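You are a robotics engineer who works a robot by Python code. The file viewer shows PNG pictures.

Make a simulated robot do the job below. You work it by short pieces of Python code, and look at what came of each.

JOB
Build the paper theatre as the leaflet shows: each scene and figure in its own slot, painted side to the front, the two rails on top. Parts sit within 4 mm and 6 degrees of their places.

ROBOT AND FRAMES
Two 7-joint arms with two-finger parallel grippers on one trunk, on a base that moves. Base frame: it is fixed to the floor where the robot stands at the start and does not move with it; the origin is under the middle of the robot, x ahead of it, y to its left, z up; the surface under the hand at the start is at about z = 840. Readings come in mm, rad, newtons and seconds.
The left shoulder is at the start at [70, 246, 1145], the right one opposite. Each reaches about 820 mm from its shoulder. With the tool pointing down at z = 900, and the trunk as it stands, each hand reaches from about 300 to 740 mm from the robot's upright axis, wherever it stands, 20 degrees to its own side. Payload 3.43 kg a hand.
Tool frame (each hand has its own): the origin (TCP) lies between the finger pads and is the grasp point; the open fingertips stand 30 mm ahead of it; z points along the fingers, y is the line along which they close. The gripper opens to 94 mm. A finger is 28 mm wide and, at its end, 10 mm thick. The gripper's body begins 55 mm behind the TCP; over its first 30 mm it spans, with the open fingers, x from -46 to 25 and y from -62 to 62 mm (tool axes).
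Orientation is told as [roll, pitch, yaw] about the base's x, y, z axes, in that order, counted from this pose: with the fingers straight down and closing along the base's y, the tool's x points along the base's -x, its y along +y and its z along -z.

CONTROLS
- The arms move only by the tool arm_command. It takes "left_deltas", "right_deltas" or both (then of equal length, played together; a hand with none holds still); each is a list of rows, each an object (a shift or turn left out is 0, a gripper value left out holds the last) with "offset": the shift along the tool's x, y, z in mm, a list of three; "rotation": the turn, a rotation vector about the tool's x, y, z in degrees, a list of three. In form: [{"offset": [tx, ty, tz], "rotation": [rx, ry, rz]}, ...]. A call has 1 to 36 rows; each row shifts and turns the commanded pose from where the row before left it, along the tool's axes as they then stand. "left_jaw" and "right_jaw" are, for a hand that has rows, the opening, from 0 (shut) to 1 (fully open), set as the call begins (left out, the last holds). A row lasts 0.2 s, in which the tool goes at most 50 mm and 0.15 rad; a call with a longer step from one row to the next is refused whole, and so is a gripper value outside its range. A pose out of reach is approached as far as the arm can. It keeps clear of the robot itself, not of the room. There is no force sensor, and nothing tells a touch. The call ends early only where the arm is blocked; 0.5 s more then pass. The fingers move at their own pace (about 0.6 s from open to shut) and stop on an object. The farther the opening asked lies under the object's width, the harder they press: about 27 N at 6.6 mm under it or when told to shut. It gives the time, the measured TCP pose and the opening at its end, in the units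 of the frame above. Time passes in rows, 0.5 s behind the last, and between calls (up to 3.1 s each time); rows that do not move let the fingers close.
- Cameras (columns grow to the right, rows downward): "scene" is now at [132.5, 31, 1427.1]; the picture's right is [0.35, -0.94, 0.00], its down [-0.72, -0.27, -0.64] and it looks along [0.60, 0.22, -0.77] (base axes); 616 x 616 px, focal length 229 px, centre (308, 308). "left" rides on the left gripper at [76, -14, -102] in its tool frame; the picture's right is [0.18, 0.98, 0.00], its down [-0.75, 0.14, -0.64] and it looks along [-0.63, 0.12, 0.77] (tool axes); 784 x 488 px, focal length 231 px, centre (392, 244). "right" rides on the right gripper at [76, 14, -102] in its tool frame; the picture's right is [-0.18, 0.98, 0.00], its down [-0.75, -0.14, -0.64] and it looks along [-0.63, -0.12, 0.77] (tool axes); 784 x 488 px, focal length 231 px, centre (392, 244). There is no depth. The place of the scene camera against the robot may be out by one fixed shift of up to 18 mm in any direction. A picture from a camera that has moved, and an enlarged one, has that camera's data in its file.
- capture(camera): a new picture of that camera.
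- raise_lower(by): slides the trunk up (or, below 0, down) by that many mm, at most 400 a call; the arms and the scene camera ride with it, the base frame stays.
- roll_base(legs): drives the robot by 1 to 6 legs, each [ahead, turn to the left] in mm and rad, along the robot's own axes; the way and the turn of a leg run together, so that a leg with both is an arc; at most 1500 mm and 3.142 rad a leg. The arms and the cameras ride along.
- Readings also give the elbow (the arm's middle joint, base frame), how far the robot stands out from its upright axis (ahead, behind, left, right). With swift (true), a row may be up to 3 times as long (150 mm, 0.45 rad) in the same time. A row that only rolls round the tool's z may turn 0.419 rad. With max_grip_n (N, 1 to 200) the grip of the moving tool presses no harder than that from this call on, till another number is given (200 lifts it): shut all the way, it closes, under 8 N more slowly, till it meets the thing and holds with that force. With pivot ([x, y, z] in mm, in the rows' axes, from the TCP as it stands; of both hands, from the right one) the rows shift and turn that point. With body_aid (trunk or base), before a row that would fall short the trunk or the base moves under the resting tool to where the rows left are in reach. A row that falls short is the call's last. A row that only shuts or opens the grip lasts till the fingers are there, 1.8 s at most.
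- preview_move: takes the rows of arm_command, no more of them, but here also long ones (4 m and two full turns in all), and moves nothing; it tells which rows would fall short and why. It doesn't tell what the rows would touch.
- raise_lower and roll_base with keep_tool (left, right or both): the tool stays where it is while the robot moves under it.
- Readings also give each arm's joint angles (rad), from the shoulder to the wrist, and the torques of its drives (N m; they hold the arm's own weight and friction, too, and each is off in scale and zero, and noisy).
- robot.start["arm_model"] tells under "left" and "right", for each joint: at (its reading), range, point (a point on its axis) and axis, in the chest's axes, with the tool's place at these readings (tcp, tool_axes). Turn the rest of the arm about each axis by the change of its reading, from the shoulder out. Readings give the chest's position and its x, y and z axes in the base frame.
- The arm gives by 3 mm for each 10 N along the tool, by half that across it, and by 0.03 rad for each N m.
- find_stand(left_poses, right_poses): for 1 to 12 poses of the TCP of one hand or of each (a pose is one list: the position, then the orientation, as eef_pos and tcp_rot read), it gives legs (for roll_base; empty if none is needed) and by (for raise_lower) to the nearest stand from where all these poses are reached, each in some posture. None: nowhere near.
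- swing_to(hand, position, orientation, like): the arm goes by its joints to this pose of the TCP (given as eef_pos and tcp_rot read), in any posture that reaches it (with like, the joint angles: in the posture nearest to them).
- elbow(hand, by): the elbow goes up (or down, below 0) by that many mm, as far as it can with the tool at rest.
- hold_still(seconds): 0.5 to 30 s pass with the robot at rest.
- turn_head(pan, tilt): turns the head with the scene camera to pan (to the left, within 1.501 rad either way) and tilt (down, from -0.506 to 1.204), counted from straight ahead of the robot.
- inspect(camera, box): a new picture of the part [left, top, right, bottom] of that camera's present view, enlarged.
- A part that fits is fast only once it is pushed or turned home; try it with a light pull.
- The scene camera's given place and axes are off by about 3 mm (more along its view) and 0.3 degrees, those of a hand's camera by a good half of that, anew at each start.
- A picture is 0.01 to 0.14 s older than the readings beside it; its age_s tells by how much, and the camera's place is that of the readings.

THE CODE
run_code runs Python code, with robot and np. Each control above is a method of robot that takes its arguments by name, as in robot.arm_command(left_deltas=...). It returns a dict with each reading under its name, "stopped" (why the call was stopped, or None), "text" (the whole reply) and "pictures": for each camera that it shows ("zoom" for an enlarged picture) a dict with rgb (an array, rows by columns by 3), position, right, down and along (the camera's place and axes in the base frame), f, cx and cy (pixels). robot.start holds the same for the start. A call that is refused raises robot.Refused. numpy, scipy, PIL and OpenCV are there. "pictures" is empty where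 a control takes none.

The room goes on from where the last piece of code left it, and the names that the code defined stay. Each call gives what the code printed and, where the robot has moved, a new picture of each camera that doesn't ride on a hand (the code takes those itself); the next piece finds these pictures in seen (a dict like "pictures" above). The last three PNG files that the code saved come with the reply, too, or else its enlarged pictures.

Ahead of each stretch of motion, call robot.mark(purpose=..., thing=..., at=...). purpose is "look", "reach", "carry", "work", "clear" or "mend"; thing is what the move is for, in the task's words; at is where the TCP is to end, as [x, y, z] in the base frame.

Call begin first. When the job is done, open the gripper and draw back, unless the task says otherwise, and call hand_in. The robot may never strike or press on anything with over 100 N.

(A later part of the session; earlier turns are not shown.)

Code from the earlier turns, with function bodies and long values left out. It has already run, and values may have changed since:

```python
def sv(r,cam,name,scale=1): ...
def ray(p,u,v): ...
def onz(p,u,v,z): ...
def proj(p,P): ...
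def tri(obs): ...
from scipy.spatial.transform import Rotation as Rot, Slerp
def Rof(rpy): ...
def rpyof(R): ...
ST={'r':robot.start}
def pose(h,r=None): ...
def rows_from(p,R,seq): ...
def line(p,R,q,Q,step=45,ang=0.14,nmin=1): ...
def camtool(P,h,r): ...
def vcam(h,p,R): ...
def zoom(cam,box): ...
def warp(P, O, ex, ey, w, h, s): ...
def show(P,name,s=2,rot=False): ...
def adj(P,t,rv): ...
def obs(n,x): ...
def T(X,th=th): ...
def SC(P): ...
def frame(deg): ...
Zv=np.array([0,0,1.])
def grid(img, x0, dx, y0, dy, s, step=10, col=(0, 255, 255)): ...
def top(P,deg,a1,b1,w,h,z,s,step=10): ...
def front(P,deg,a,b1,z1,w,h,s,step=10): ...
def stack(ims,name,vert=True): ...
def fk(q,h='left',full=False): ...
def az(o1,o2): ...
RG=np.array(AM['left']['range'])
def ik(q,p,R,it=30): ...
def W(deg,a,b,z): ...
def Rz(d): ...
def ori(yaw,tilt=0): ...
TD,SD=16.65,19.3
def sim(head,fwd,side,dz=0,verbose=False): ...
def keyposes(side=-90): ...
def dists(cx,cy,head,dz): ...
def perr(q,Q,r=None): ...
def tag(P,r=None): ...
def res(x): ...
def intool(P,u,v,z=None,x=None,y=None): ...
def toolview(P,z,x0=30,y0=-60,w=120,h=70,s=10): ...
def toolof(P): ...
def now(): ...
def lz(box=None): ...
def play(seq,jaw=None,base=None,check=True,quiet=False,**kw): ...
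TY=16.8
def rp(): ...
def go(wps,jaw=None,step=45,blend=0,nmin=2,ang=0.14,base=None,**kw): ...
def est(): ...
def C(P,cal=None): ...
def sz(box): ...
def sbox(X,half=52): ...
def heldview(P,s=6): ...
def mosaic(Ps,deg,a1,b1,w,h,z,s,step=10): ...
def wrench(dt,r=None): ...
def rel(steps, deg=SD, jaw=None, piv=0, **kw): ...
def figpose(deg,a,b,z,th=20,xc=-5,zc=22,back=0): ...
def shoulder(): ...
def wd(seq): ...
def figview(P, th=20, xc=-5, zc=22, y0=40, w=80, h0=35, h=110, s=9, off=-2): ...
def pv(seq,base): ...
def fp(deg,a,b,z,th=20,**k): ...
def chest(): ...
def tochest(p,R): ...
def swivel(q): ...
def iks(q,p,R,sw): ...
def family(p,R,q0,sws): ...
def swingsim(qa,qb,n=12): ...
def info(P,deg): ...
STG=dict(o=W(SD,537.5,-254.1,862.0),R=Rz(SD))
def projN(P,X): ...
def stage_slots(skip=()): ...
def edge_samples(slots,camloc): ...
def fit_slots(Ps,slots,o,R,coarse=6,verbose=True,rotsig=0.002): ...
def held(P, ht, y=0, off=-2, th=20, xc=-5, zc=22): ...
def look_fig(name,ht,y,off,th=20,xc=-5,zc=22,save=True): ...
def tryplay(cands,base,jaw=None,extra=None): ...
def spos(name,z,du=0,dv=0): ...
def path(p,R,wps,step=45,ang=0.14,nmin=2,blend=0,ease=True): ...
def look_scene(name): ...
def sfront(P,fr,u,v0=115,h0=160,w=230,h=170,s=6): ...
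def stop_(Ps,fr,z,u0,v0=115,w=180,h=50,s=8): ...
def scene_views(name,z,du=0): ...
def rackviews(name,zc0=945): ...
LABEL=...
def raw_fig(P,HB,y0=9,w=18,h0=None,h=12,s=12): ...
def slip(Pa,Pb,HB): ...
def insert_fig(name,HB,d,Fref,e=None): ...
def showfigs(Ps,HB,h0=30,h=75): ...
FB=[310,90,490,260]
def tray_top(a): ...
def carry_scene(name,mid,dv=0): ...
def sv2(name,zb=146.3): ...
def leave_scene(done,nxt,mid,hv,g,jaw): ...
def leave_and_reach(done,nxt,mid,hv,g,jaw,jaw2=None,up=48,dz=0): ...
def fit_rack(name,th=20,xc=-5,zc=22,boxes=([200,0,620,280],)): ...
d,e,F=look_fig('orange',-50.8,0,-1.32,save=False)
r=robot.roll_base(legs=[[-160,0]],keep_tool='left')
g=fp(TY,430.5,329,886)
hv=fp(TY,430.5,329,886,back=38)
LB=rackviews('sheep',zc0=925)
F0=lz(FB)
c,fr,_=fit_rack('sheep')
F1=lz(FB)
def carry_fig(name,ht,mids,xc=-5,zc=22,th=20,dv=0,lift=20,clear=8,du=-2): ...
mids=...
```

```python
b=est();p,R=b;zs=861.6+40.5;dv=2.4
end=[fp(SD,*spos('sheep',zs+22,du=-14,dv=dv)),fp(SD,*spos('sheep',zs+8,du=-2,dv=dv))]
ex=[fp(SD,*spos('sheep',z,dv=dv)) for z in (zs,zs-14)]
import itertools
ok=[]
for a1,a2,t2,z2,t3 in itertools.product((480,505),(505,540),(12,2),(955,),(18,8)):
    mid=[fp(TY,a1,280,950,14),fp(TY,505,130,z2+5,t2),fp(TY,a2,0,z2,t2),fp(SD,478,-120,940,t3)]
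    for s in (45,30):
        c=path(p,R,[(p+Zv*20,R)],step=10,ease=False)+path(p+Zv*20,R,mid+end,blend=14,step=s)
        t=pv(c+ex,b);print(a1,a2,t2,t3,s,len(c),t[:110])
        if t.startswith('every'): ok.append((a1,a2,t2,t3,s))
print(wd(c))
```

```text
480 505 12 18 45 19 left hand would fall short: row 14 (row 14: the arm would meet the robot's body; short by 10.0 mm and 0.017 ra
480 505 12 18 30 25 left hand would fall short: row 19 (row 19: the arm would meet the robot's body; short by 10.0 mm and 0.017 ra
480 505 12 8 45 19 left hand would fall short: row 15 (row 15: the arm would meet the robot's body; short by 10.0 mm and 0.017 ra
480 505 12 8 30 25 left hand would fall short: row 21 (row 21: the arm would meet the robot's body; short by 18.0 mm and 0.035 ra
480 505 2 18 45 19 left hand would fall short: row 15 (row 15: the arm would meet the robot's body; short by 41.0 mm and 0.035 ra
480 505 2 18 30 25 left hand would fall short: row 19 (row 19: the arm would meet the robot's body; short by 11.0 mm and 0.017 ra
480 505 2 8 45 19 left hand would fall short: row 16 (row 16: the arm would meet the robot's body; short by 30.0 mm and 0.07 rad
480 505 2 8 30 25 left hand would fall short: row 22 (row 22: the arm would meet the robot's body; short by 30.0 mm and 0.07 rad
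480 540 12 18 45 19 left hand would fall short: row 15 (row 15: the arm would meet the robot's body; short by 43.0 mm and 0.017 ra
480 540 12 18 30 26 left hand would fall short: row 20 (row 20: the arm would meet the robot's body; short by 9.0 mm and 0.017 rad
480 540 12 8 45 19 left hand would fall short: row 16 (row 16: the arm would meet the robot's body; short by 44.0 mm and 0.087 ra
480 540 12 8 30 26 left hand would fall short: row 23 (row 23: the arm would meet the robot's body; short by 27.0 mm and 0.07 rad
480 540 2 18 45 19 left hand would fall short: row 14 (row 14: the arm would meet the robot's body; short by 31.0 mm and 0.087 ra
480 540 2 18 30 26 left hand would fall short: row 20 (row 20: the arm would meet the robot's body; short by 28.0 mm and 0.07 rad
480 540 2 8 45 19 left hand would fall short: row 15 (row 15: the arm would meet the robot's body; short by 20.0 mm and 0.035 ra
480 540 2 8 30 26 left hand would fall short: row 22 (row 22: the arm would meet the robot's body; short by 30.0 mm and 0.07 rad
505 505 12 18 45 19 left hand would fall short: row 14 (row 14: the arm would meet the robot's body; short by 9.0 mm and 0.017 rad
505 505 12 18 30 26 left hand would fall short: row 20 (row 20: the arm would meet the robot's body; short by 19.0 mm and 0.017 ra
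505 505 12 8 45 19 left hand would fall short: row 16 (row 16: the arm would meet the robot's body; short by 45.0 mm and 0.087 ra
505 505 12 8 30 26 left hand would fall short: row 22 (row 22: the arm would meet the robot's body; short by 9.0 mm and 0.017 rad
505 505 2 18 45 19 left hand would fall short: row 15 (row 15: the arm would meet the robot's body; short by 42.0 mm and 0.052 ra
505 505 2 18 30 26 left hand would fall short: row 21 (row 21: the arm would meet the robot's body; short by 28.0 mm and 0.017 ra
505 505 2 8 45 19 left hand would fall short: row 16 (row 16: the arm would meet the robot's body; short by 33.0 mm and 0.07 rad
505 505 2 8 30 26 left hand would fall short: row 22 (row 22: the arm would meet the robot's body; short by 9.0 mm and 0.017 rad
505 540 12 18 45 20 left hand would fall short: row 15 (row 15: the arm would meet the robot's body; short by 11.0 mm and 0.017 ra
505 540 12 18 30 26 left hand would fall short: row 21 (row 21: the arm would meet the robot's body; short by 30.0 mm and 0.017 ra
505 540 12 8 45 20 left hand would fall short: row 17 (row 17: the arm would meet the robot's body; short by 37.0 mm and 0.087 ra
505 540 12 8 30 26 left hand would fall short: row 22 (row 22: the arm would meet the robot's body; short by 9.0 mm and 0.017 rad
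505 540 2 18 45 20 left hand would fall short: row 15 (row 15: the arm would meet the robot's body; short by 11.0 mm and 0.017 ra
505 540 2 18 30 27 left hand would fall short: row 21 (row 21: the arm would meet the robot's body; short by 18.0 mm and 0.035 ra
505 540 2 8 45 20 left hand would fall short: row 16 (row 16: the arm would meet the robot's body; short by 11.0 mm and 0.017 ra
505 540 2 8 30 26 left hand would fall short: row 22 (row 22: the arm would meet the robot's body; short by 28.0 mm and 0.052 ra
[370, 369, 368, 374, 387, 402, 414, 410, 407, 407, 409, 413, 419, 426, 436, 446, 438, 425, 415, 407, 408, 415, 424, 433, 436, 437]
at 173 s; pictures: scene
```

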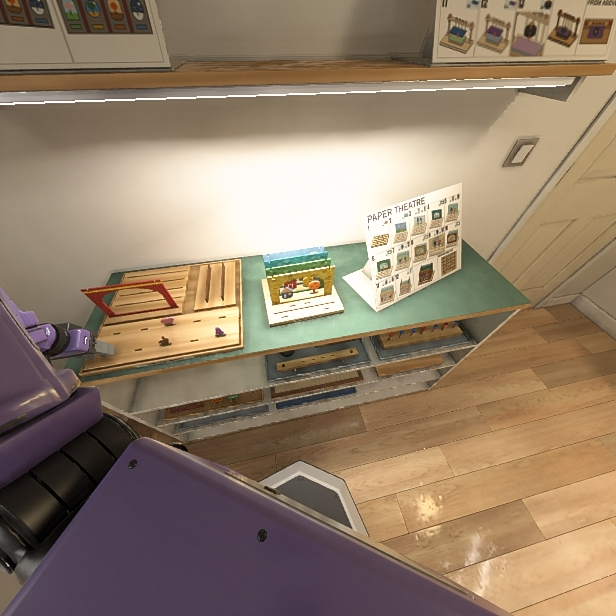

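```python
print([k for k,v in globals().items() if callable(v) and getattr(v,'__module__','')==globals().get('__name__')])
am=robot.start['arm_model']['left'];print(am)
```

```text
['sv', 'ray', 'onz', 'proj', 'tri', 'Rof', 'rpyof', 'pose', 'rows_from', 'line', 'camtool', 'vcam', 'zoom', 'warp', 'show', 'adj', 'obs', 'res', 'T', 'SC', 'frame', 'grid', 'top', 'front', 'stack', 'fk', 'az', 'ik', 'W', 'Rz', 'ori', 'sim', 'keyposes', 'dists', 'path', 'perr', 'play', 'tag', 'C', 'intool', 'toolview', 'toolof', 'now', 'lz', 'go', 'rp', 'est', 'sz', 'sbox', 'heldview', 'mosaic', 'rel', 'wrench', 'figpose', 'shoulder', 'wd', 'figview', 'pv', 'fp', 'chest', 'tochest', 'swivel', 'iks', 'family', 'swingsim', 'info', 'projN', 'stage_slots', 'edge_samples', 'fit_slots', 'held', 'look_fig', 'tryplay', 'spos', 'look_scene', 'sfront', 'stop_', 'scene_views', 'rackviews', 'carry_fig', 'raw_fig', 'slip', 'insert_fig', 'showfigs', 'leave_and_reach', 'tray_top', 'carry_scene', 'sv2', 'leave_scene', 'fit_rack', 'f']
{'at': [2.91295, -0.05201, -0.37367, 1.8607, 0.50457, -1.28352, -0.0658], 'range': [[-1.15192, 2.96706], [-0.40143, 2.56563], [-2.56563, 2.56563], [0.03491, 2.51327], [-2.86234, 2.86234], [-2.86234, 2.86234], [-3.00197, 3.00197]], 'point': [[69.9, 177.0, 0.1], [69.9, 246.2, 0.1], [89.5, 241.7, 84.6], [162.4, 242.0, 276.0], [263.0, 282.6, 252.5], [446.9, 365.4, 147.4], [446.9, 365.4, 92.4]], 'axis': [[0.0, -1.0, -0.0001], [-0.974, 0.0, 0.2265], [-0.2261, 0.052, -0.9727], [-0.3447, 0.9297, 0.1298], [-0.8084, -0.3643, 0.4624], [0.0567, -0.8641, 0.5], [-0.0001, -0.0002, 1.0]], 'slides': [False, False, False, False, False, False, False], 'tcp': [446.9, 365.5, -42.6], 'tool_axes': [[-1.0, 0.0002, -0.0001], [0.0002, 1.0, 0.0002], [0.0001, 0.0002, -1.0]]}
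at 173 s; pictures: none, as the robot has not moved
```

```python
q0=np.array(ST['r']['left_joint angles']);print('now sw',swivel(q0))
print('here');family(*est(),q0,[-40,-30,-20,-10,0,10,20,30,45])
qs=np.array([2.23,-0.24,0.04,1.37,-0.05,-0.72,1.2]);print('orange sw',swivel(qs))
for n,z in (('sheep',888),('pig',886),('purple',878),('rabbit',880)):
    print(n);family(*fp(SD,*spos(n,z)),qs,[-10,0,10,20,35])
print('mid');family(*fp(TY,468,0,948,16),qs,[-20,-10,0,10,20,35])
```

```text
now sw -17.717531886358046
here
  sw -40 [ 2.29  0.37 -1.24  2.07  1.85 -0.98 -1.64] ok  elbow(chest) [271. 378. 164.]
  sw -30 [ 2.45  0.42 -1.23  2.07  1.7  -0.81 -1.68] ok  elbow(chest) [238. 391. 189.]
  sw -20 [ 2.62  0.48 -1.23  2.07  1.52 -0.65 -1.69] ok  elbow(chest) [200. 404. 207.]
  sw -10 [ 2.79  0.53 -1.24  2.07  1.29 -0.49 -1.64] ok  elbow(chest) [160. 417. 218.]
  sw 0 [ 2.97  0.58 -1.26  2.07  0.96 -0.36 -1.47] LIMIT  elbow(chest) [118. 429. 222.]
  sw 10 [ 3.15  0.63 -1.29  2.07  0.4  -0.26 -1.05] LIMIT  elbow(chest) [ 76. 439. 218.]
  sw 20 [ 3.34  0.67 -1.34  2.07 -0.31 -0.26 -0.42] LIMIT  elbow(chest) [ 34. 448. 207.]
  sw 30 [ 3.54  0.7  -1.39  2.07 -0.8  -0.36  0.02] LIMIT  elbow(chest) [ -5. 455. 189.]
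  sw 45 [ 3.86  0.73 -1.49  2.07 -1.13 -0.58  0.33] LIMIT  elbow(chest) [-57. 462. 149.]
orange sw -6.565439835543713
sheep
  sw -10 [ 2.4  -0.23 -0.01  1.77 -0.08 -0.44  1.05] ok  elbow(chest) [282. 182. 189.]
  sw 0 [ 2.4  -0.08  0.09  1.77 -0.46 -0.49  1.36] ok  elbow(chest) [287. 220. 192.]
  sw 10 [ 2.38  0.06  0.19  1.77 -0.74 -0.59  1.6 ] ok  elbow(chest) [291. 258. 189.]
  sw 20 [ 2.34  0.2   0.29  1.77 -0.93 -0.72  1.76] ok  elbow(chest) [294. 295. 179.]
  sw 35 [ 2.26  0.4   0.47  1.77 -1.12 -0.93  1.91] ok  elbow(chest) [297. 346. 153.]
pig
  sw -10 [ 2.33 -0.28  0.02  1.61 -0.05 -0.55  1.15] ok  elbow(chest) [292. 166. 170.]
  sw 0 [ 2.32 -0.15  0.13  1.61 -0.37 -0.6   1.39] ok  elbow(chest) [299. 200. 173.]
  sw 10 [ 2.29 -0.01  0.24  1.61 -0.63 -0.68  1.59] ok  elbow(chest) [306. 235. 170.]
  sw 20 [ 2.25  0.11  0.36  1.61 -0.83 -0.79  1.74] ok  elbow(chest) [311. 268. 161.]
  sw 35 [ 2.17  0.29  0.55  1.61 -1.04 -0.98  1.9 ] ok  elbow(chest) [317. 315. 137.]
purple
  sw -10 [ 2.49 -0.23  0.02  1.98 -0.22 -0.29  1.13] ok  elbow(chest) [265. 180. 205.]
  sw 0 [ 2.48 -0.08  0.1   1.98 -0.7  -0.38  1.56] ok  elbow(chest) [271. 222. 209.]
  sw 10 [ 2.46  0.08  0.18  1.98 -0.98 -0.5   1.81] ok  elbow(chest) [276. 263. 205.]
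  sw 20 [ 2.42  0.23  0.27  1.98 -1.14 -0.65  1.95] ok  elbow(chest) [279. 304. 195.]
  sw 35 [ 2.34  0.45  0.42  1.98 -1.28 -0.89  2.07] ok  elbow(chest) [280. 360. 166.]
rabbit
  sw -10 [ 2.3  -0.38  0.1   1.52 -0.06 -0.63  1.32] ok  elbow(chest) [289. 136. 157.]
  sw 0 [ 2.28 -0.26  0.21  1.52 -0.35 -0.68  1.53] ok  elbow(chest) [300. 167. 160.]
  sw 10 [ 2.25 -0.13  0.33  1.52 -0.58 -0.76  1.71] ok  elbow(chest) [311. 199. 157.]
  sw 20 [ 2.2  -0.01  0.44  1.52 -0.77 -0.86  1.85] ok  elbow(chest) [320. 230. 148.]
  sw 35 [ 2.1   0.15  0.63  1.52 -0.99 -1.04  2.  ] ok  elbow(chest) [331. 273. 125.]
mid
  sw -20 [ 2.72 -0.21 -0.43  2.23  0.86 -0.47 -0.26] ok  elbow(chest) [212. 199. 249.]
  sw -10 [ 2.78 -0.06 -0.36  2.23  0.42 -0.38  0.07] ok  elbow(chest) [198. 241. 261.]
  sw 0 [ 2.84  0.1  -0.31  2.23 -0.11 -0.37  0.52] ok  elbow(chest) [183. 284. 265.]
  sw 10 [ 2.88  0.26 -0.26  2.23 -0.55 -0.45  0.92] ok  elbow(chest) [169. 328. 261.]
  sw 20 [ 2.92  0.42 -0.22  2.23 -0.82 -0.57  1.19] ok  elbow(chest) [155. 370. 249.]
  sw 35 [ 2.98  0.66 -0.16  2.23 -1.05 -0.8   1.43] LIMIT  elbow(chest) [136. 428. 218.]
at 173 s; pictures: none, as the robot has not moved
```

```python
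p,R=est()
qa,_=iks(q0,*tochest(p+Zv*65,R),-18)
tg=fp(SD,*spos('sheep',955,du=-35,dv=8))
qb,_=iks(qs,*tochest(*tg),12);print(qa,qb)
swingsim(qa,qb,14)
```

```text
[ 2.73  0.32 -1.31  2.09  1.25 -0.72 -1.41] [ 2.61  0.1   0.25  1.92 -0.65 -0.71  1.61]
   [417. 329. 970.] tab [430. 329. 892.] [  0. -20.  17.] elbow [ 242.  119. 1388.]
   [434. 287. 961.] tab [441. 283. 882.] [ -3. -16.  18.] elbow [ 245.  111. 1387.]
   [446. 247. 955.] tab [448. 240. 876.] [ -5. -12.  18.] elbow [ 247.  102. 1387.]
   [455. 209. 949.] tab [451. 201. 870.] [-6. -8. 18.] elbow [ 249.   94. 1386.]
   [462. 171. 946.] tab [453. 164. 867.] [-5. -4. 17.] elbow [ 250.   85. 1386.]
   [467. 135. 943.] tab [455. 130. 865.] [-3. -2. 17.] elbow [ 251.   76. 1385.]
   [471.  99. 942.] tab [458.  97. 864.] [-1. -1. 17.] elbow [ 251.   66. 1385.]
   [475.  63. 942.] tab [461.  64. 864.] [ 1. -1. 17.] elbow [ 251.   57. 1384.]
   [477.  25. 943.] tab [465.  30. 865.] [ 4. -2. 17.] elbow [ 250.   48. 1384.]
   [478. -13. 946.] tab [469.  -6. 867.] [ 5. -4. 17.] elbow [ 249.   39. 1383.]
   [477. -54. 950.] tab [472. -46. 871.] [ 6. -8. 17.] elbow [ 248.   30. 1382.]
   [473. -97. 956.] tab [474. -90. 877.] [  6. -12.  17.] elbow [ 246.   21. 1382.]
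   [ 466. -143.  964.] tab [ 472. -138.  885.] [  4. -16.  18.] elbow [ 244.   13. 1381.]
   [ 453. -190.  974.] tab [ 466. -190.  896.] [  0. -20.  19.] elbow [ 241.    4. 1380.]
at 173 s; pictures: none, as the robot has not moved
```

```python
p,R=est()
tg=fp(SD,*spos('sheep',980,du=-40,dv=6))
qa,_=iks(q0,*tochest(p+Zv*95,R),-18);qb,_=iks(qs,*tochest(*tg),15);swingsim(qa,qb,8)
robot.mark(purpose='carry',thing=LABEL['sheep'],at=list(map(float,fp(SD,*spos('sheep',888,dv=2.4))[0])))
play(path(p,R,[(p+Zv*20,R)],step=10,ease=False)+path(p+Zv*20,R,[(p+Zv*95,R)],step=30,ease=False),base=(p,R))
r=robot.swing_to(hand='left',position=list(map(float,tg[0])),orientation=list(map(float,rpyof(tg[1]))),like=list(map(float,qb)));ST['r']=r
print(r['stopped'],r['left_eef_pos'],tg[0],r['left_tcp_rot'],r['left_joint angles'],swivel(np.array(r['left_joint angles'])),r['left_finger_gap'],r['clock'])
F=lz(FB);figview(F,20,-5,22,y0=35,w=70,h=120,off=-2.04).save('a.png')
```

```text
[ 417.  329. 1000.] tab [430. 329. 922.] [  0. -20.  17.] elbow [ 228.  106. 1398.]
   [443. 253. 979.] tab [443. 246. 900.] [ -5. -11.  18.] elbow [ 234.   95. 1396.]
   [457. 181. 965.] tab [447. 175. 887.] [-5. -4. 17.] elbow [ 238.   83. 1394.]
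   [465. 113. 958.] tab [449. 111. 880.] [-1.  1. 17.] elbow [ 241.   70. 1392.]
   [470.  45. 957.] tab [454.  50. 879.] [ 3.  1. 17.] elbow [ 242.   57. 1390.]
   [472. -27. 962.] tab [462. -18. 884.] [ 7. -4. 17.] elbow [ 242.   45. 1389.]
   [ 466. -106.  976.] tab [467. -98. 897.] [  6. -11.  17.] elbow [ 240.   33. 1388.]
   [ 449. -193.  999.] tab [ 461. -192.  921.] [  0. -20.  19.] elbow [ 237.   22. 1388.]
rows 6 stop None err(a,b,z) [ 2.61  1.5  -0.88] [-0.07  0.04 -0.01] (at reply [ 1.31  0.82 -0.17] ) gap 37.6 
   q [ 2.67  0.24 -1.36  2.08  1.29 -0.87 -1.33] tq [ 7.1  -7.07 -4.15 -4.52  0.17  0.04  0.13] elbow [208.4, 155.0, 1387.5] t 174.4
Traceback (most recent call last):
  File "code120", line 6, in <module>
    r=robot.swing_to(hand='left',position=list(map(float,tg[0])),orientation=list(map(float,rpyof(tg[1]))),like=list(map(float,qb)));ST['r']=r
Refused: it found no way there; nothing moved
at 174 s; pictures: scene
```

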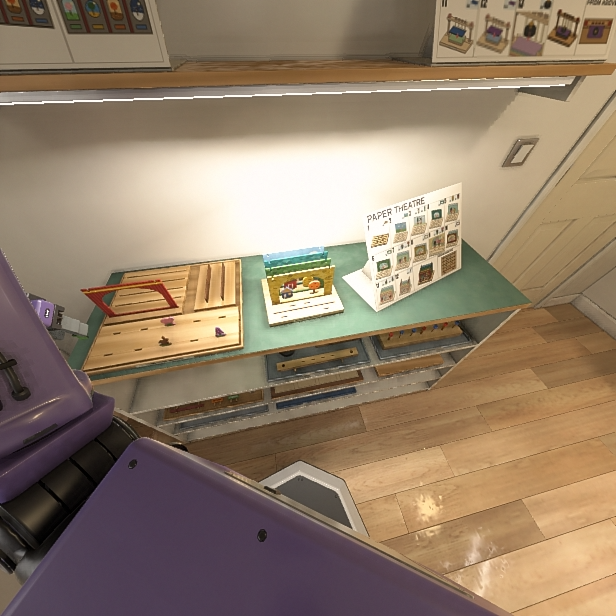

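```python
q0=np.array(ST['r']['left_joint angles']);print(swivel(q0),rpyof(tg[1]),tg[0])
family(*est(),q0,[-25,-15,-5,0])
for tgx,sw in ((fp(TY,490,-40,975,12),12),(fp(TY,490,60,980,10),10)):
    qb,_=iks(qs,*tochest(*tgx),sw);print(qb);swingsim(q0,qb,7)
```

```text
-23.68316368944381 [-0.   -0.35  0.34] [485.04 -54.69 998.96]
  sw -25 [ 2.65  0.24 -1.37  2.08  1.33 -0.89 -1.33] ok  elbow(chest) [205. 342. 239.]
  sw -15 [ 2.81  0.27 -1.33  2.08  1.09 -0.75 -1.25] ok  elbow(chest) [165. 352. 254.]
  sw -5 [ 2.97  0.31 -1.31  2.08  0.81 -0.63 -1.11] LIMIT  elbow(chest) [123. 362. 262.]
  sw 0 [ 3.05  0.33 -1.3   2.08  0.64 -0.59 -1.  ] LIMIT  elbow(chest) [102. 367. 263.]
[ 2.83  0.27 -0.15  2.04 -0.32 -0.69  0.89]
   [ 418.  330. 1001.] tab [430. 330. 922.] [  0. -20.  17.] elbow [ 245.   90. 1389.]
   [430. 263. 972.] tab [430. 255. 893.] [ -6. -11.  19.] elbow [ 243.   91. 1390.]
   [438. 201. 956.] tab [428. 191. 878.] [-7. -3. 19.] elbow [ 241.   90. 1391.]
   [447. 144. 951.] tab [431. 137. 874.] [-5.  1. 18.] elbow [ 238.   89. 1393.]
   [458.  87. 956.] tab [442.  84. 878.] [-2.  0. 18.] elbow [ 234.   88. 1395.]
   [470.  27. 970.] tab [461.  28. 891.] [ 0. -4. 17.] elbow [ 229.   87. 1399.]
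   [481. -40. 995.] tab [482. -40. 916.] [ -0. -12.  17.] elbow [ 222.   87. 1402.]
[ 2.94  0.29 -0.44  2.09 -0.15 -0.69  0.49]
   [ 418.  330. 1001.] tab [430. 330. 922.] [  0. -20.  17.] elbow [ 245.   90. 1389.]
   [425. 278. 978.] tab [427. 270. 899.] [ -5. -13.  19.] elbow [ 239.   95. 1392.]
   [430. 230. 966.] tab [425. 220. 888.] [-7. -6. 19.] elbow [ 233.  100. 1395.]
   [438. 187. 963.] tab [427. 177. 885.] [-6. -3. 19.] elbow [ 226.  104. 1399.]
   [449. 146. 968.] tab [437. 140. 889.] [-4. -2. 18.] elbow [ 219.  108. 1402.]
   [464. 104. 980.] tab [455. 102. 901.] [-2. -4. 17.] elbow [ 211.  112. 1406.]
   [ 481.   60. 1001.] tab [480.  60. 921.] [ -0. -10.  17.] elbow [ 202.  116. 1409.]
at 174 s; pictures: none, as the robot has not moved
```

```python
def ikp(q,p,R,w=np.ones(7)):
    q=q.copy()
    for _ in range(20):
        p0,R0_,P,Ax=fk(q,full=True);e=np.r_[(p-p0)/300,Rot.from_matrix(R@R0_.T).as_rotvec()]
        J=np.vstack([np.cross(Ax,p0-P).T/300,Ax.T]);Jw=J*w
        q=np.clip(q+w*(Jw.T@np.linalg.solve(Jw@Jw.T+1e-6*np.eye(6),e)),RG[:,0],RG[:,1])
        if np.linalg.norm(e)<1e-5:break
    return q
def simp(q,wps,w=np.ones(7)):
    p,R=fk(q);out=[]
    for X in wps:
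        pc,Rc=tochest(*X)
        for a,b in line(p,R,pc,Rc,15,0.05): q=ikp(q,a,b,w)
        p,R=pc,Rc;out.append(round(swivel(q)))
    return q,out
qy=np.array([2.33,-0.2,-0.15,1.29,0.63,-1.26,-0.72]);print('start sw',swivel(qy))
wps=[(W(SD,510,-254,1038),ori(SD-90)),(W(TY,485,-120,1042),ori(TY-68,2)),(W(TY,440,190,1005),ori(TY-14,10)),hv,g,est()]
print(simp(qy,wps),'real',swivel(np.array([2.67,0.37,-1.31,2.13,1.41,-0.72,-1.58])),-17.7,-23.7)
end=[fp(SD,*spos('sheep',zs+22,du=-14,dv=dv)),fp(SD,*spos('sheep',zs+8,du=-2,dv=dv))]
for sw in (-23.7,-7):
    q,_=iks(q0,*tochest(*est()),sw)
    for mid in ([fp(TY,470,150,965,16),fp(TY,475,-20,955,16),fp(SD,465,-140,935,20)],[fp(TY,500,150,965,6),fp(TY,520,0,955,6),fp(SD,478,-120,940,14)]):
        print(sw,simp(q,mid+end+ex))
```

```text
start sw -14.135601309871706
(array([ 2.9 ,  0.29, -1.32,  2.08,  0.93, -0.68, -1.18]), [-14, -15, -10, -3, 0, -9]) real -20.89822727961646 -17.7 -23.7
-23.7 (array([ 2.39, -0.39, -0.13,  1.77,  0.43, -0.45,  0.66]), [-32, -32, -25, -22, -22, -22, -21])
-23.7 (array([ 2.39, -0.39, -0.13,  1.77,  0.44, -0.45,  0.65]), [-38, -43, -29, -22, -22, -22, -22])
-7 (array([ 2.39, -0.39, -0.13,  1.77,  0.43, -0.45,  0.66]), [-18, -30, -25, -22, -22, -22, -21])
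-7 (array([ 2.39, -0.39, -0.13,  1.77,  0.44, -0.45,  0.65]), [-26, -31, -29, -22, -22, -22, -22])
at 174 s; pictures: none, as the robot has not moved
```

```python
b=est();p,R=b
mid=[fp(TY,470,150,965,16),fp(TY,475,-20,955,16),fp(SD,465,-140,935,20)]
for dz in (0,40,70,100):
    dn=lambda L:[(x-Zv*dz,r_) for x,r_ in L]
    c=path(p-Zv*dz,R,dn(mid+end),blend=14,step=45)
    t=robot.preview_move(left_deltas=rows_from(p,R,[(p-Zv*dz,R)]+c+dn(ex)))['text'].split('\n')[0];print(dz,len(c),t[:420])
    seq=[(p,R)]+mid+end+ex+[fp(SD,464,-218,935),fp(TY,490,176,925),fp(TY,500,176,885),fp(TY,480,100,945),fp(SD,465,-140,935),fp(SD,478,-266,920),fp(SD,492,-266,886),fp(SD,464,-266,935),(W(TY,570,264,1035),ori(TY-90)),(W(TY,480,0,1040),ori(TY-90)),(W(SD,474,-254,1020),ori(SD-90)),fp(TY,420,26,925),fp(TY,430,26,877),fp(TY,430,26,925),fp(SD,440,-184,915),fp(SD,454,-184,877),fp(SD,426,-184,925),fp(TY,430,176,880),fp(SD,440,-320,915),fp(SD,454,-320,880)]
    print('   long:',pv(dn(seq),b))
```

```text
0 15 left hand would fall short: row 10 (row 10: the arm would meet the robot's body; short by 21.0 mm and 0.017 rad; another posture of the arm reaches the last pose; with body_aid the robot looks for a place from which the rows are in reach)
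Traceback (most recent call last):
  File "code123", line 8, in <module>
    print('   long:',pv(dn(seq),b))
                     ~~^^^^^^^^^^^
  File "code46", line 3, in pv
    t=robot.preview_move(left_deltas=rows_from(*base,seq))['text'].split('\n')[0];return t[:170]
      ~~~~~~~~~~~~~~~~~~^^^^^^^^^^^^^^^^^^^^^^^^^^^^^^^^^^
Refused: row 27 goes too far
at 174 s; pictures: scene
```

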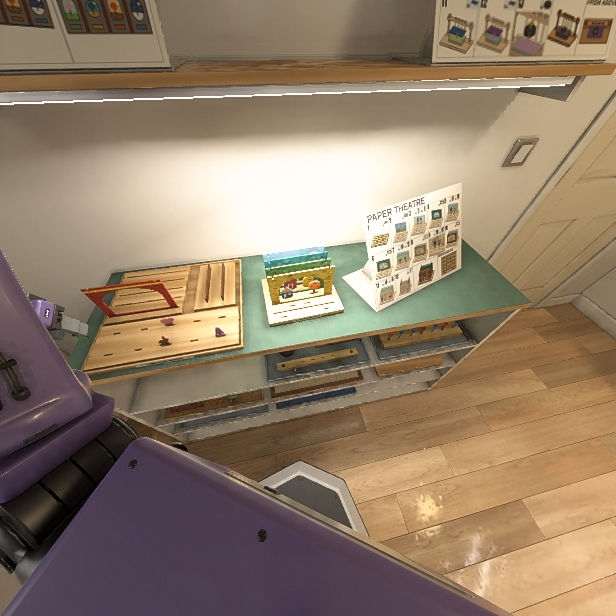

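```python
for dz in (0,50,100):
    dn=lambda L:[(x-Zv*dz,r_) for x,r_ in L]
    c=path(p-Zv*dz,R,dn(mid+end),blend=14,step=45)
    t=robot.preview_move(left_deltas=rows_from(p,R,[(p-Zv*dz,R)]+c+dn(ex)))['text'].split('\n')[0];print(dz,len(c),t[:420])
    seq=[(p,R)]+mid+end+[fp(SD,464,-218,935),fp(TY,500,176,885),fp(SD,465,-140,935),fp(SD,492,-266,886),fp(SD,464,-266,935),fp(TY,420,26,925),fp(TY,430,26,877),fp(TY,430,26,925),fp(SD,440,-184,915),fp(SD,454,-184,877),fp(SD,426,-184,925),fp(TY,430,176,880),fp(SD,440,-320,915),fp(SD,454,-320,880)]
    try: print('   long:',pv(dn(seq),b))
    except Exception as ex_: print(ex_)
```

```text
0 15 left hand would fall short: row 10 (row 10: the arm would meet the robot's body; short by 21.0 mm and 0.017 rad; another posture of the arm reaches the last pose; with body_aid the robot looks for a place from which the rows are in reach)
   long: left hand would fall short: row 4 (row 4: the arm would meet the robot's body; short by 92.0 mm and 0.07 rad; another posture of the arm reaches the last pose; with body_
50 15 left hand would fall short: row 11 (row 11: the arm would meet the robot's body; short by 45.0 mm and 0.035 rad; another posture of the arm reaches the last pose; with body_aid the robot looks for a place from which the rows are in reach)
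   long: left hand would fall short: row 4 (row 4: the arm would meet the robot's body; short by 77.0 mm and 0.052 rad; another posture of the arm reaches the last pose; with body
100 15 left hand would fall short: row 12 (row 12: the arm would meet the robot's body; short by 42.0 mm and 0.017 rad; another posture of the arm reaches the last pose; with body_aid the robot looks for a place from which the rows are in reach)
   long: left hand would fall short: row 4, 18 (row 4: the arm would meet the robot's body; short by 33.0 mm and 0.035 rad; another posture of the arm reaches the last pose; with
at 174 s; pictures: scene
```

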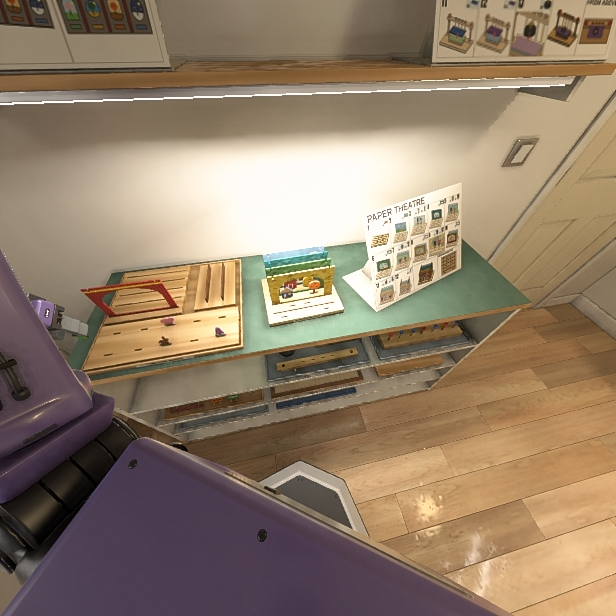

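```python
for m0,m1 in ((fp(TY,480,0,955,16),fp(SD,470,-140,935,20)),(fp(TY,500,0,955,20),fp(SD,476,-140,935,20)),(fp(TY-20,*T(W(TY,500,0,955),np.radians(TY-20)),20),fp(SD-12,*T(W(SD,476,-140,935),np.radians(SD-12)),20))):
  for s in (22,16,11):
    c=path(p,R,[fp(TY,470,150,965,16),m0],blend=14,step=45,ease=False);c=c+path(*c[-1],[m1]+end,blend=14,step=s)
    print(s,len(c),pv(c+ex,b)[:120] if len(c)<=34 else '')
```

```text
22 21 left hand would fall short: row 11 (row 11: the arm would meet the robot's body; short by 21.0 mm and 0.017 rad; another
16 24 left hand would fall short: row 13 (row 13: the arm would meet the robot's body; short by 7.0 mm and 0.0 rad; another po
11 30 left hand would fall short: row 13 (row 13: the arm would meet the robot's body; short by 11.0 mm and 0.0 rad; another p
22 21 left hand would fall short: row 11 (row 11: the arm would meet the robot's body; short by 11.0 mm and 0.0 rad; another p
16 24 left hand would fall short: row 13 (row 13: the arm would meet the robot's body; short by 8.0 mm and 0.0 rad; another po
11 30 left hand would fall short: row 13 (row 13: the arm would meet the robot's body; short by 8.0 mm and 0.0 rad; another po
22 21 left hand would fall short: row 13 (row 13: the arm would meet the robot's body; short by 20.0 mm and 0.035 rad; another
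16 25 left hand would fall short: row 16 (row 16: the arm would meet the robot's body; short by 14.0 mm and 0.017 rad; another
11 31 left hand would fall short: row 16 (row 16: the arm would meet the robot's body; short by 10.0 mm and 0.017 rad; another
at 174 s; pictures: scene
```

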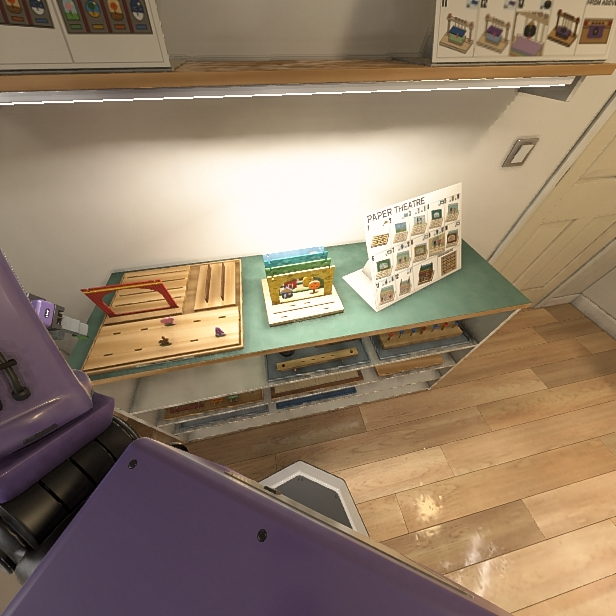

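```python
b=est();p,R=b
m0=fp(TY,480,-25,950,18)
c=path(p,R,[fp(TY,465,150,968,18),m0],blend=20,step=45)
tryplay([c],b)
q0=np.array(ST['r']['left_joint angles']);print(swivel(q0));family(*est(),q0,[-30,-20,-10,0,10])
```

```text
rows 11 stop None err(a,b,z) [-4.88 30.16  4.99] [-0.42 -0.16 -0.05] (at reply [-6.72 31.66  5.82] ) gap 37.6 
   q [ 2.68 -0.33 -0.51  2.25  1.16 -0.56 -0.47] tq [13.42 -0.07 -3.98 -3.82  0.2   0.46  0.07] elbow [180.3, -17.9, 1383.3] t 176.7
-27.90445989266946
  sw -30 [ 2.65 -0.35 -0.53  2.24  1.22 -0.59 -0.5 ] ok  elbow(chest) [222. 160. 233.]
  sw -20 [ 2.73 -0.21 -0.45  2.24  0.91 -0.45 -0.33] ok  elbow(chest) [208. 199. 252.]
  sw -10 [ 2.8  -0.06 -0.38  2.24  0.44 -0.36  0.01] ok  elbow(chest) [192. 241. 264.]
  sw 0 [ 2.86  0.1  -0.33  2.24 -0.13 -0.34  0.5 ] ok  elbow(chest) [177. 284. 268.]
  sw 10 [ 2.91  0.26 -0.28  2.24 -0.59 -0.42  0.93] ok  elbow(chest) [161. 328. 264.]
at 177 s; pictures: scene
```

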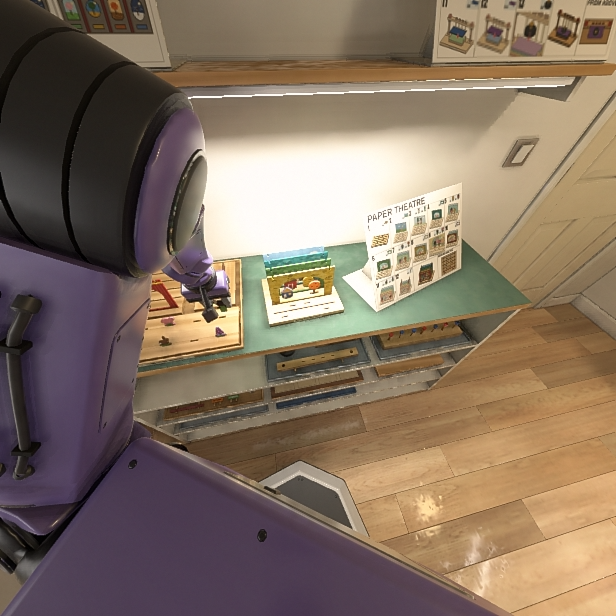

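```python
print(ST['r']['text'][:400])
r=robot.elbow(hand='left',by=32);ST['r']=r;q0=np.array(r['left_joint angles']);print(r['stopped'],q0,swivel(q0),r['left_elbow'],T(np.array(r['left_eef_pos']),np.radians(TY)),r['clock']);print(r['text'][:300])
b=est();p,R=b
for s in (45,30):
    c=path(p,R,[fp(SD,468,-130,935,20)]+end,blend=14,step=s);print(len(c),pv(c+ex,b))
```

```text
clock: 176.7
left_eef_pos: [439.5, 139.5, 975.2]
left_tcp_rot: [-0.005, -0.316, 0.292]
left_finger_gap: 37.6
left_joint angles: [2.676, -0.326, -0.506, 2.246, 1.161, -0.555, -0.468]
left_joint torques: [13.42, -0.07, -3.98, -3.82, 0.2, 0.46, 0.07]
left_elbow: [180.3, -17.9, 1383.3]
left hand out of reach, approached as far as the arm can: row 9 (row 9: the arm would meet the robot's body; short by
None [ 2.82 -0.01 -0.36  2.25  0.28 -0.34  0.15] -7.04523452323366 [172.3, 73.8, 1412.8] [461.04   6.1  975.  ] 178.2
clock: 178.2
left_eef_pos: [439.6, 139.1, 975.0]
left_tcp_rot: [-0.005, -0.316, 0.292]
left_finger_gap: 37.6
left_joint angles: [2.822, -0.012, -0.365, 2.246, 0.278, -0.342, 0.15]
left_joint torques: [12.49, -1.57, -1.48, -4.12, -0.09, 0.41, 0.13]
left_elbow: [172.3, 73.8, 1412.8]
right_eef_pos: [24
8 every row is in reach
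10 every row is in reach
at 178 s; pictures: scene
```

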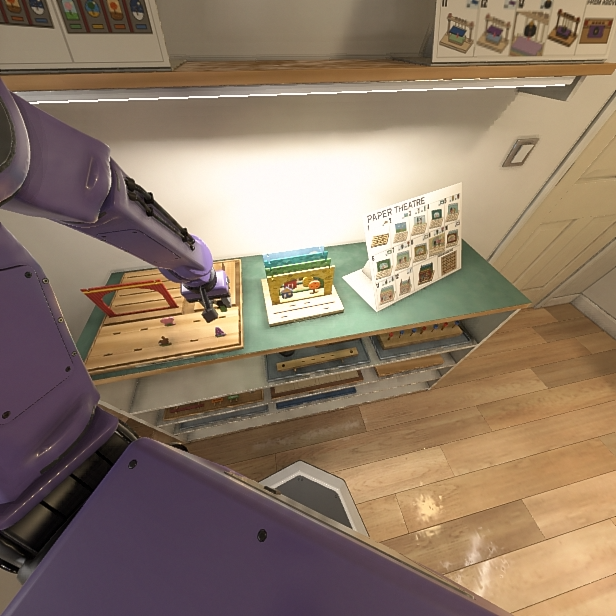

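```python
c=path(p,R,[fp(SD,468,-130,935,20)]+end,blend=14,step=40);play(c,base=b)
print(swivel(np.array(ST['r']['left_joint angles'])))
d,e,F=look_fig('sheep',-40.5,-2.4,-2.04)
```

```text
rows 9 stop None err(a,b,z) [-0.85  1.62 -0.12] [0.16 0.03 0.1 ] (at reply [-2.9   1.12 -1.86] ) gap 37.6 
   q [ 2.47 -0.13  0.07  1.8  -0.29 -0.51  1.24] tq [17.48  0.92 -1.5  -4.58 -0.32  0.3   0.06] elbow [237.9, 10.0, 1351.4] t 181.3
-3.32720134710479
fit n [(98, 36)] med 0.052 o [ 537.36 -252.77  862.27] rpy [ 0.01 -0.   19.31]
sheep tab offset [-3.31  0.63  7.2 ] turn [0.15 0.03 0.09]
at 181 s; pictures: scene, b.png
```

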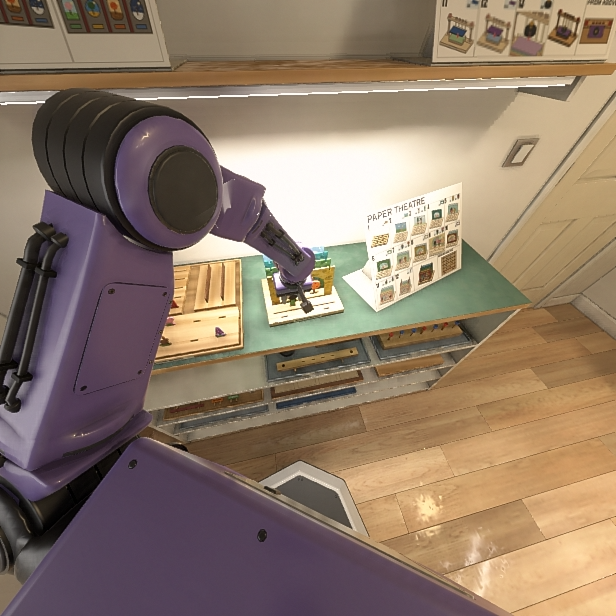

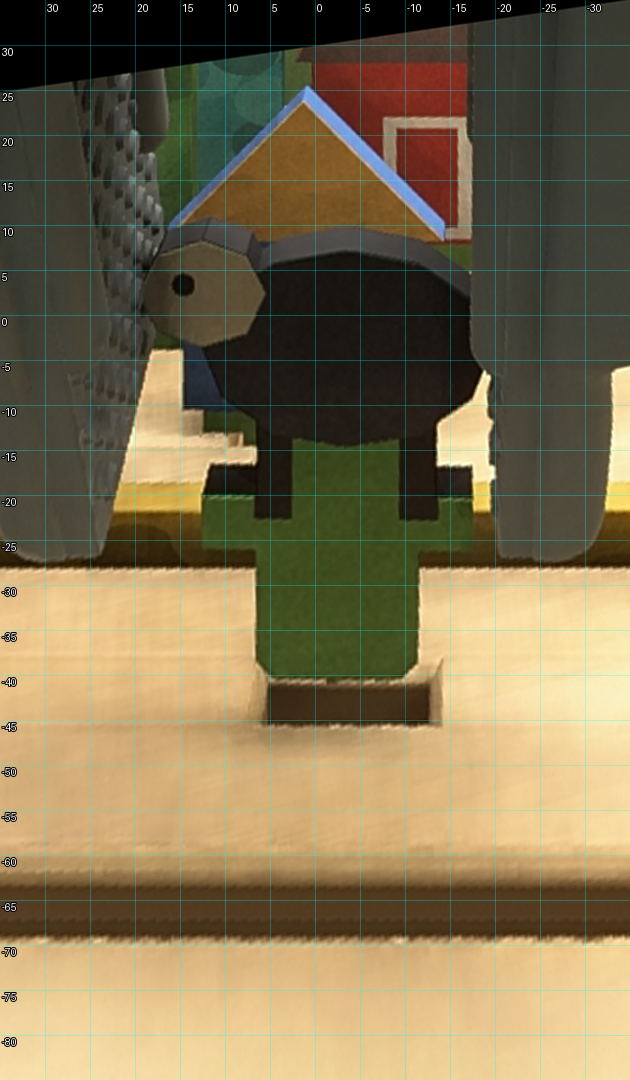

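```python
HB=dict(ht=-40.3,y=-2.4,off=-2.04); d,Fs=insert_fig('sheep',HB,d+[0,0,0.2],F); showfigs(Fs,HB)
```

```text
rows 2 stop None err(a,b,z) [ 0.72 -0.68 -0.06] [ 0.03 -0.05 -0.08] (at reply [ 0.27 -1.77 -0.07] ) gap 37.6 
   q [ 2.45 -0.13  0.06  1.79 -0.3  -0.5   1.24] tq [17.77  0.92 -1.48 -4.44 -0.32  0.29  0.09] elbow [245.0, 7.4, 1348.1] t 182.0
fit n [(96, 31)] med 0.057 o [ 536.89 -254.23  861.88] rpy [ 0.01 -0.01 19.27]
sheep tab offset [-0.16  0.56  2.26] turn [ 0.15 -0.    0.05]
rows 3 stop None err(a,b,z) [ 1.23  0.3  -1.57] [0.11 0.   0.05] (at reply [-0.21 -0.08 -1.44] ) gap 37.6 
   q [ 2.43 -0.13  0.05  1.78 -0.3  -0.49  1.24] tq [17.94  1.47 -0.87 -4.84 -0.05  0.37  0.08] elbow [250.4, 2.9, 1342.0] t 183.0
fit n [(91, 25)] med 0.058 o [ 537.45 -253.76  861.23] rpy [-0.   -0.   19.35]
sheep tab offset [ 0.44 -0.56 -4.94] turn [0.24 0.03 0.06]
slip (array([0.  , 2.42]), 0.76)
STOP: not in
at 183 s; pictures: scene, a.png
```

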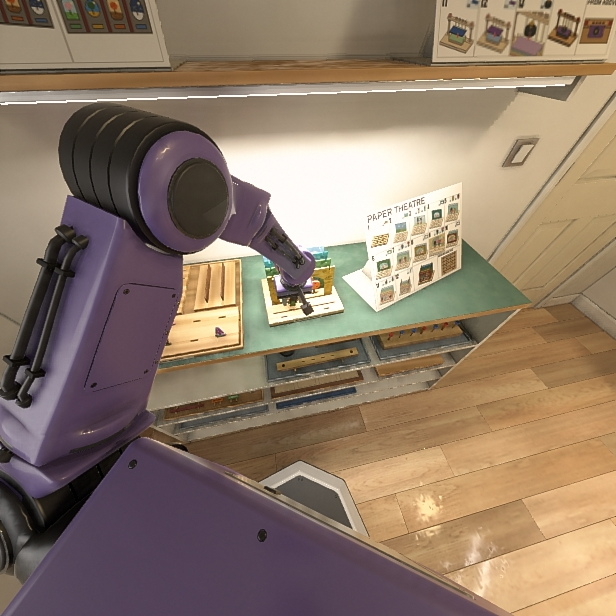

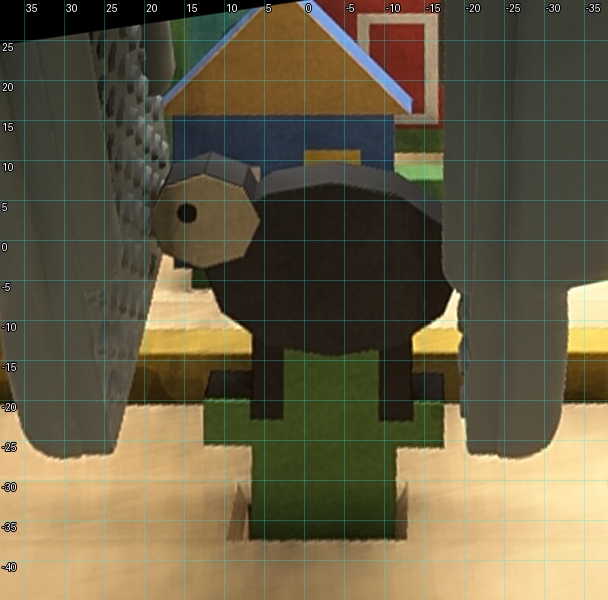

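```python
dz=-13.8-d[2]
rel([(-d[0]*.7,-d[1]*.7,dz/2),(0,0,dz/2)],check=False)
d,e,F2=look_fig('sheep',save=False,**HB);showfigs([F,F2],HB)
```

```text
rows 2 stop None err(a,b,z) [0.86 0.4  1.35] [-0.07  0.16 -0.03] (at reply [ 0.11 -1.9   1.13] ) gap 37.6 
   q [ 2.41 -0.14  0.05  1.77 -0.3  -0.47  1.24] tq [18.03  1.05 -1.63 -4.16 -0.32  0.36  0.12] elbow [253.9, 1.9, 1337.6] t 184.0
fit n [(79, 24)] med 0.063 o [ 536.69 -253.39  861.97] rpy [ 0.    0.   19.34]
sheep tab offset [  0.85  -0.43 -13.16] turn [0.16 0.2  0.05]
at 184 s; pictures: scene, a.png
```

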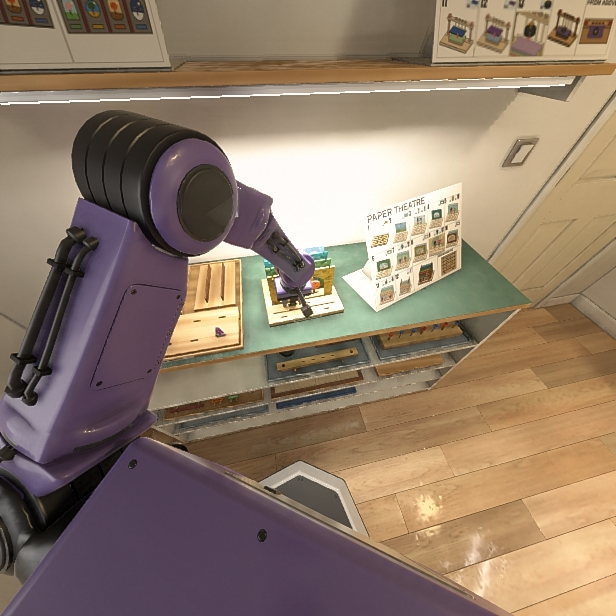

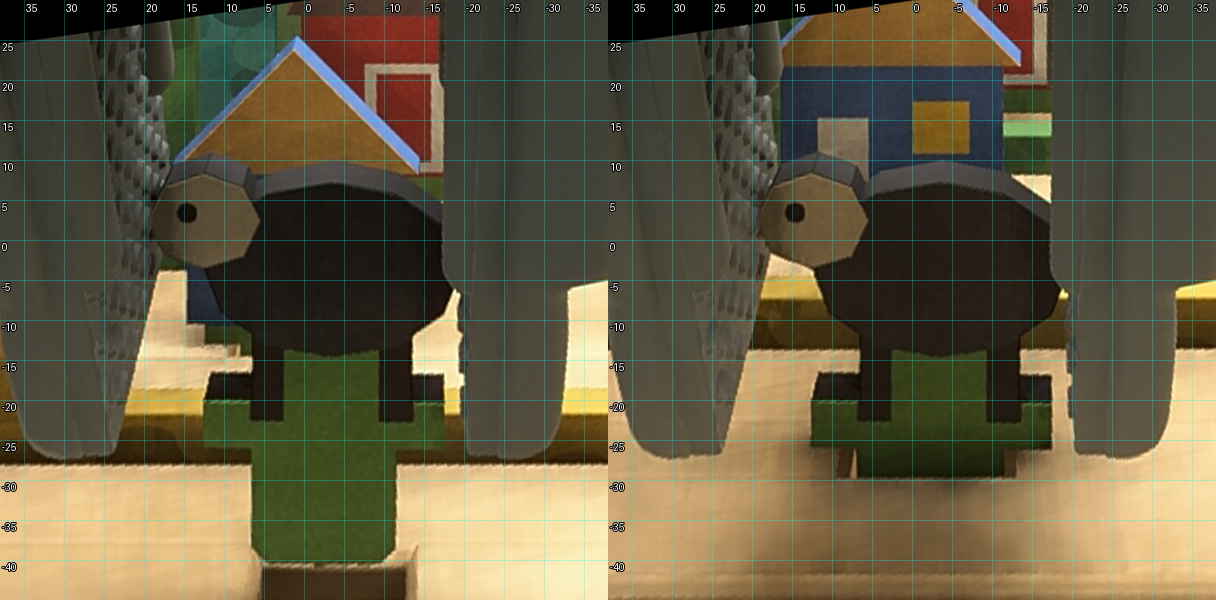

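```python
g=fp(TY,499.6,174.5,884);hv=fp(TY,499.6,174.5,884,back=38)
leave_and_reach('sheep','pig',[fp(TY,476,-30,945)],hv,g,jaw=48,dz=-0.6)
print(swivel(np.array(ST['r']['left_joint angles'])))
LB=rackviews('pig',zc0=925)
SA=sz(sbox(STG['o']+STG['R']@np.array([-50,0,45]),60));fs=fit_slots([SA],stage_slots(),STG['o'],STG['R'],coarse=7,rotsig=0.0005)
sfront(SA,fs,-47,v0=80,h0=60,w=160,h=80,s=9).save('b.png')
```

```text
rows 1 stop None err(a,b,z) [0.49 0.96 0.41] [0.05 0.07 0.01] (at reply [-0.34 -1.37  0.19] ) gap 47.4 
   q [ 2.41 -0.14  0.05  1.77 -0.3  -0.47  1.24] tq [18.03  0.87 -1.34 -4.34 -0.17  0.22  0.12] elbow [253.9, 1.9, 1337.6] t 184.5
rows 12 stop None err(a,b,z) [ 2.14  2.32 -0.59] [-0.21 -0.36 -0.27] (at reply [ 1.25  3.21 -0.37] ) gap 47.4 
   q [ 2.96  0.45 -0.8   2.19 -0.24 -0.2  -0.02] tq [ 7.79 -6.93  0.74 -3.63 -0.14  0.54  0.11] elbow [158.3, 219.5, 1391.8] t 187.4
9.848955696601761
tcp [476.47 176.87 938.09] cam [ 368.55  162.94 1007.02] rpy [ -0.21 -20.36  16.6 ] [ -0.23 -20.34  16.56]
fit n [(95, 32)] med 0.111 o [ 533.66 -253.69  861.59] rpy [ 0.   0.  19.4]
at 187 s; pictures: scene, a.png, b.png
```

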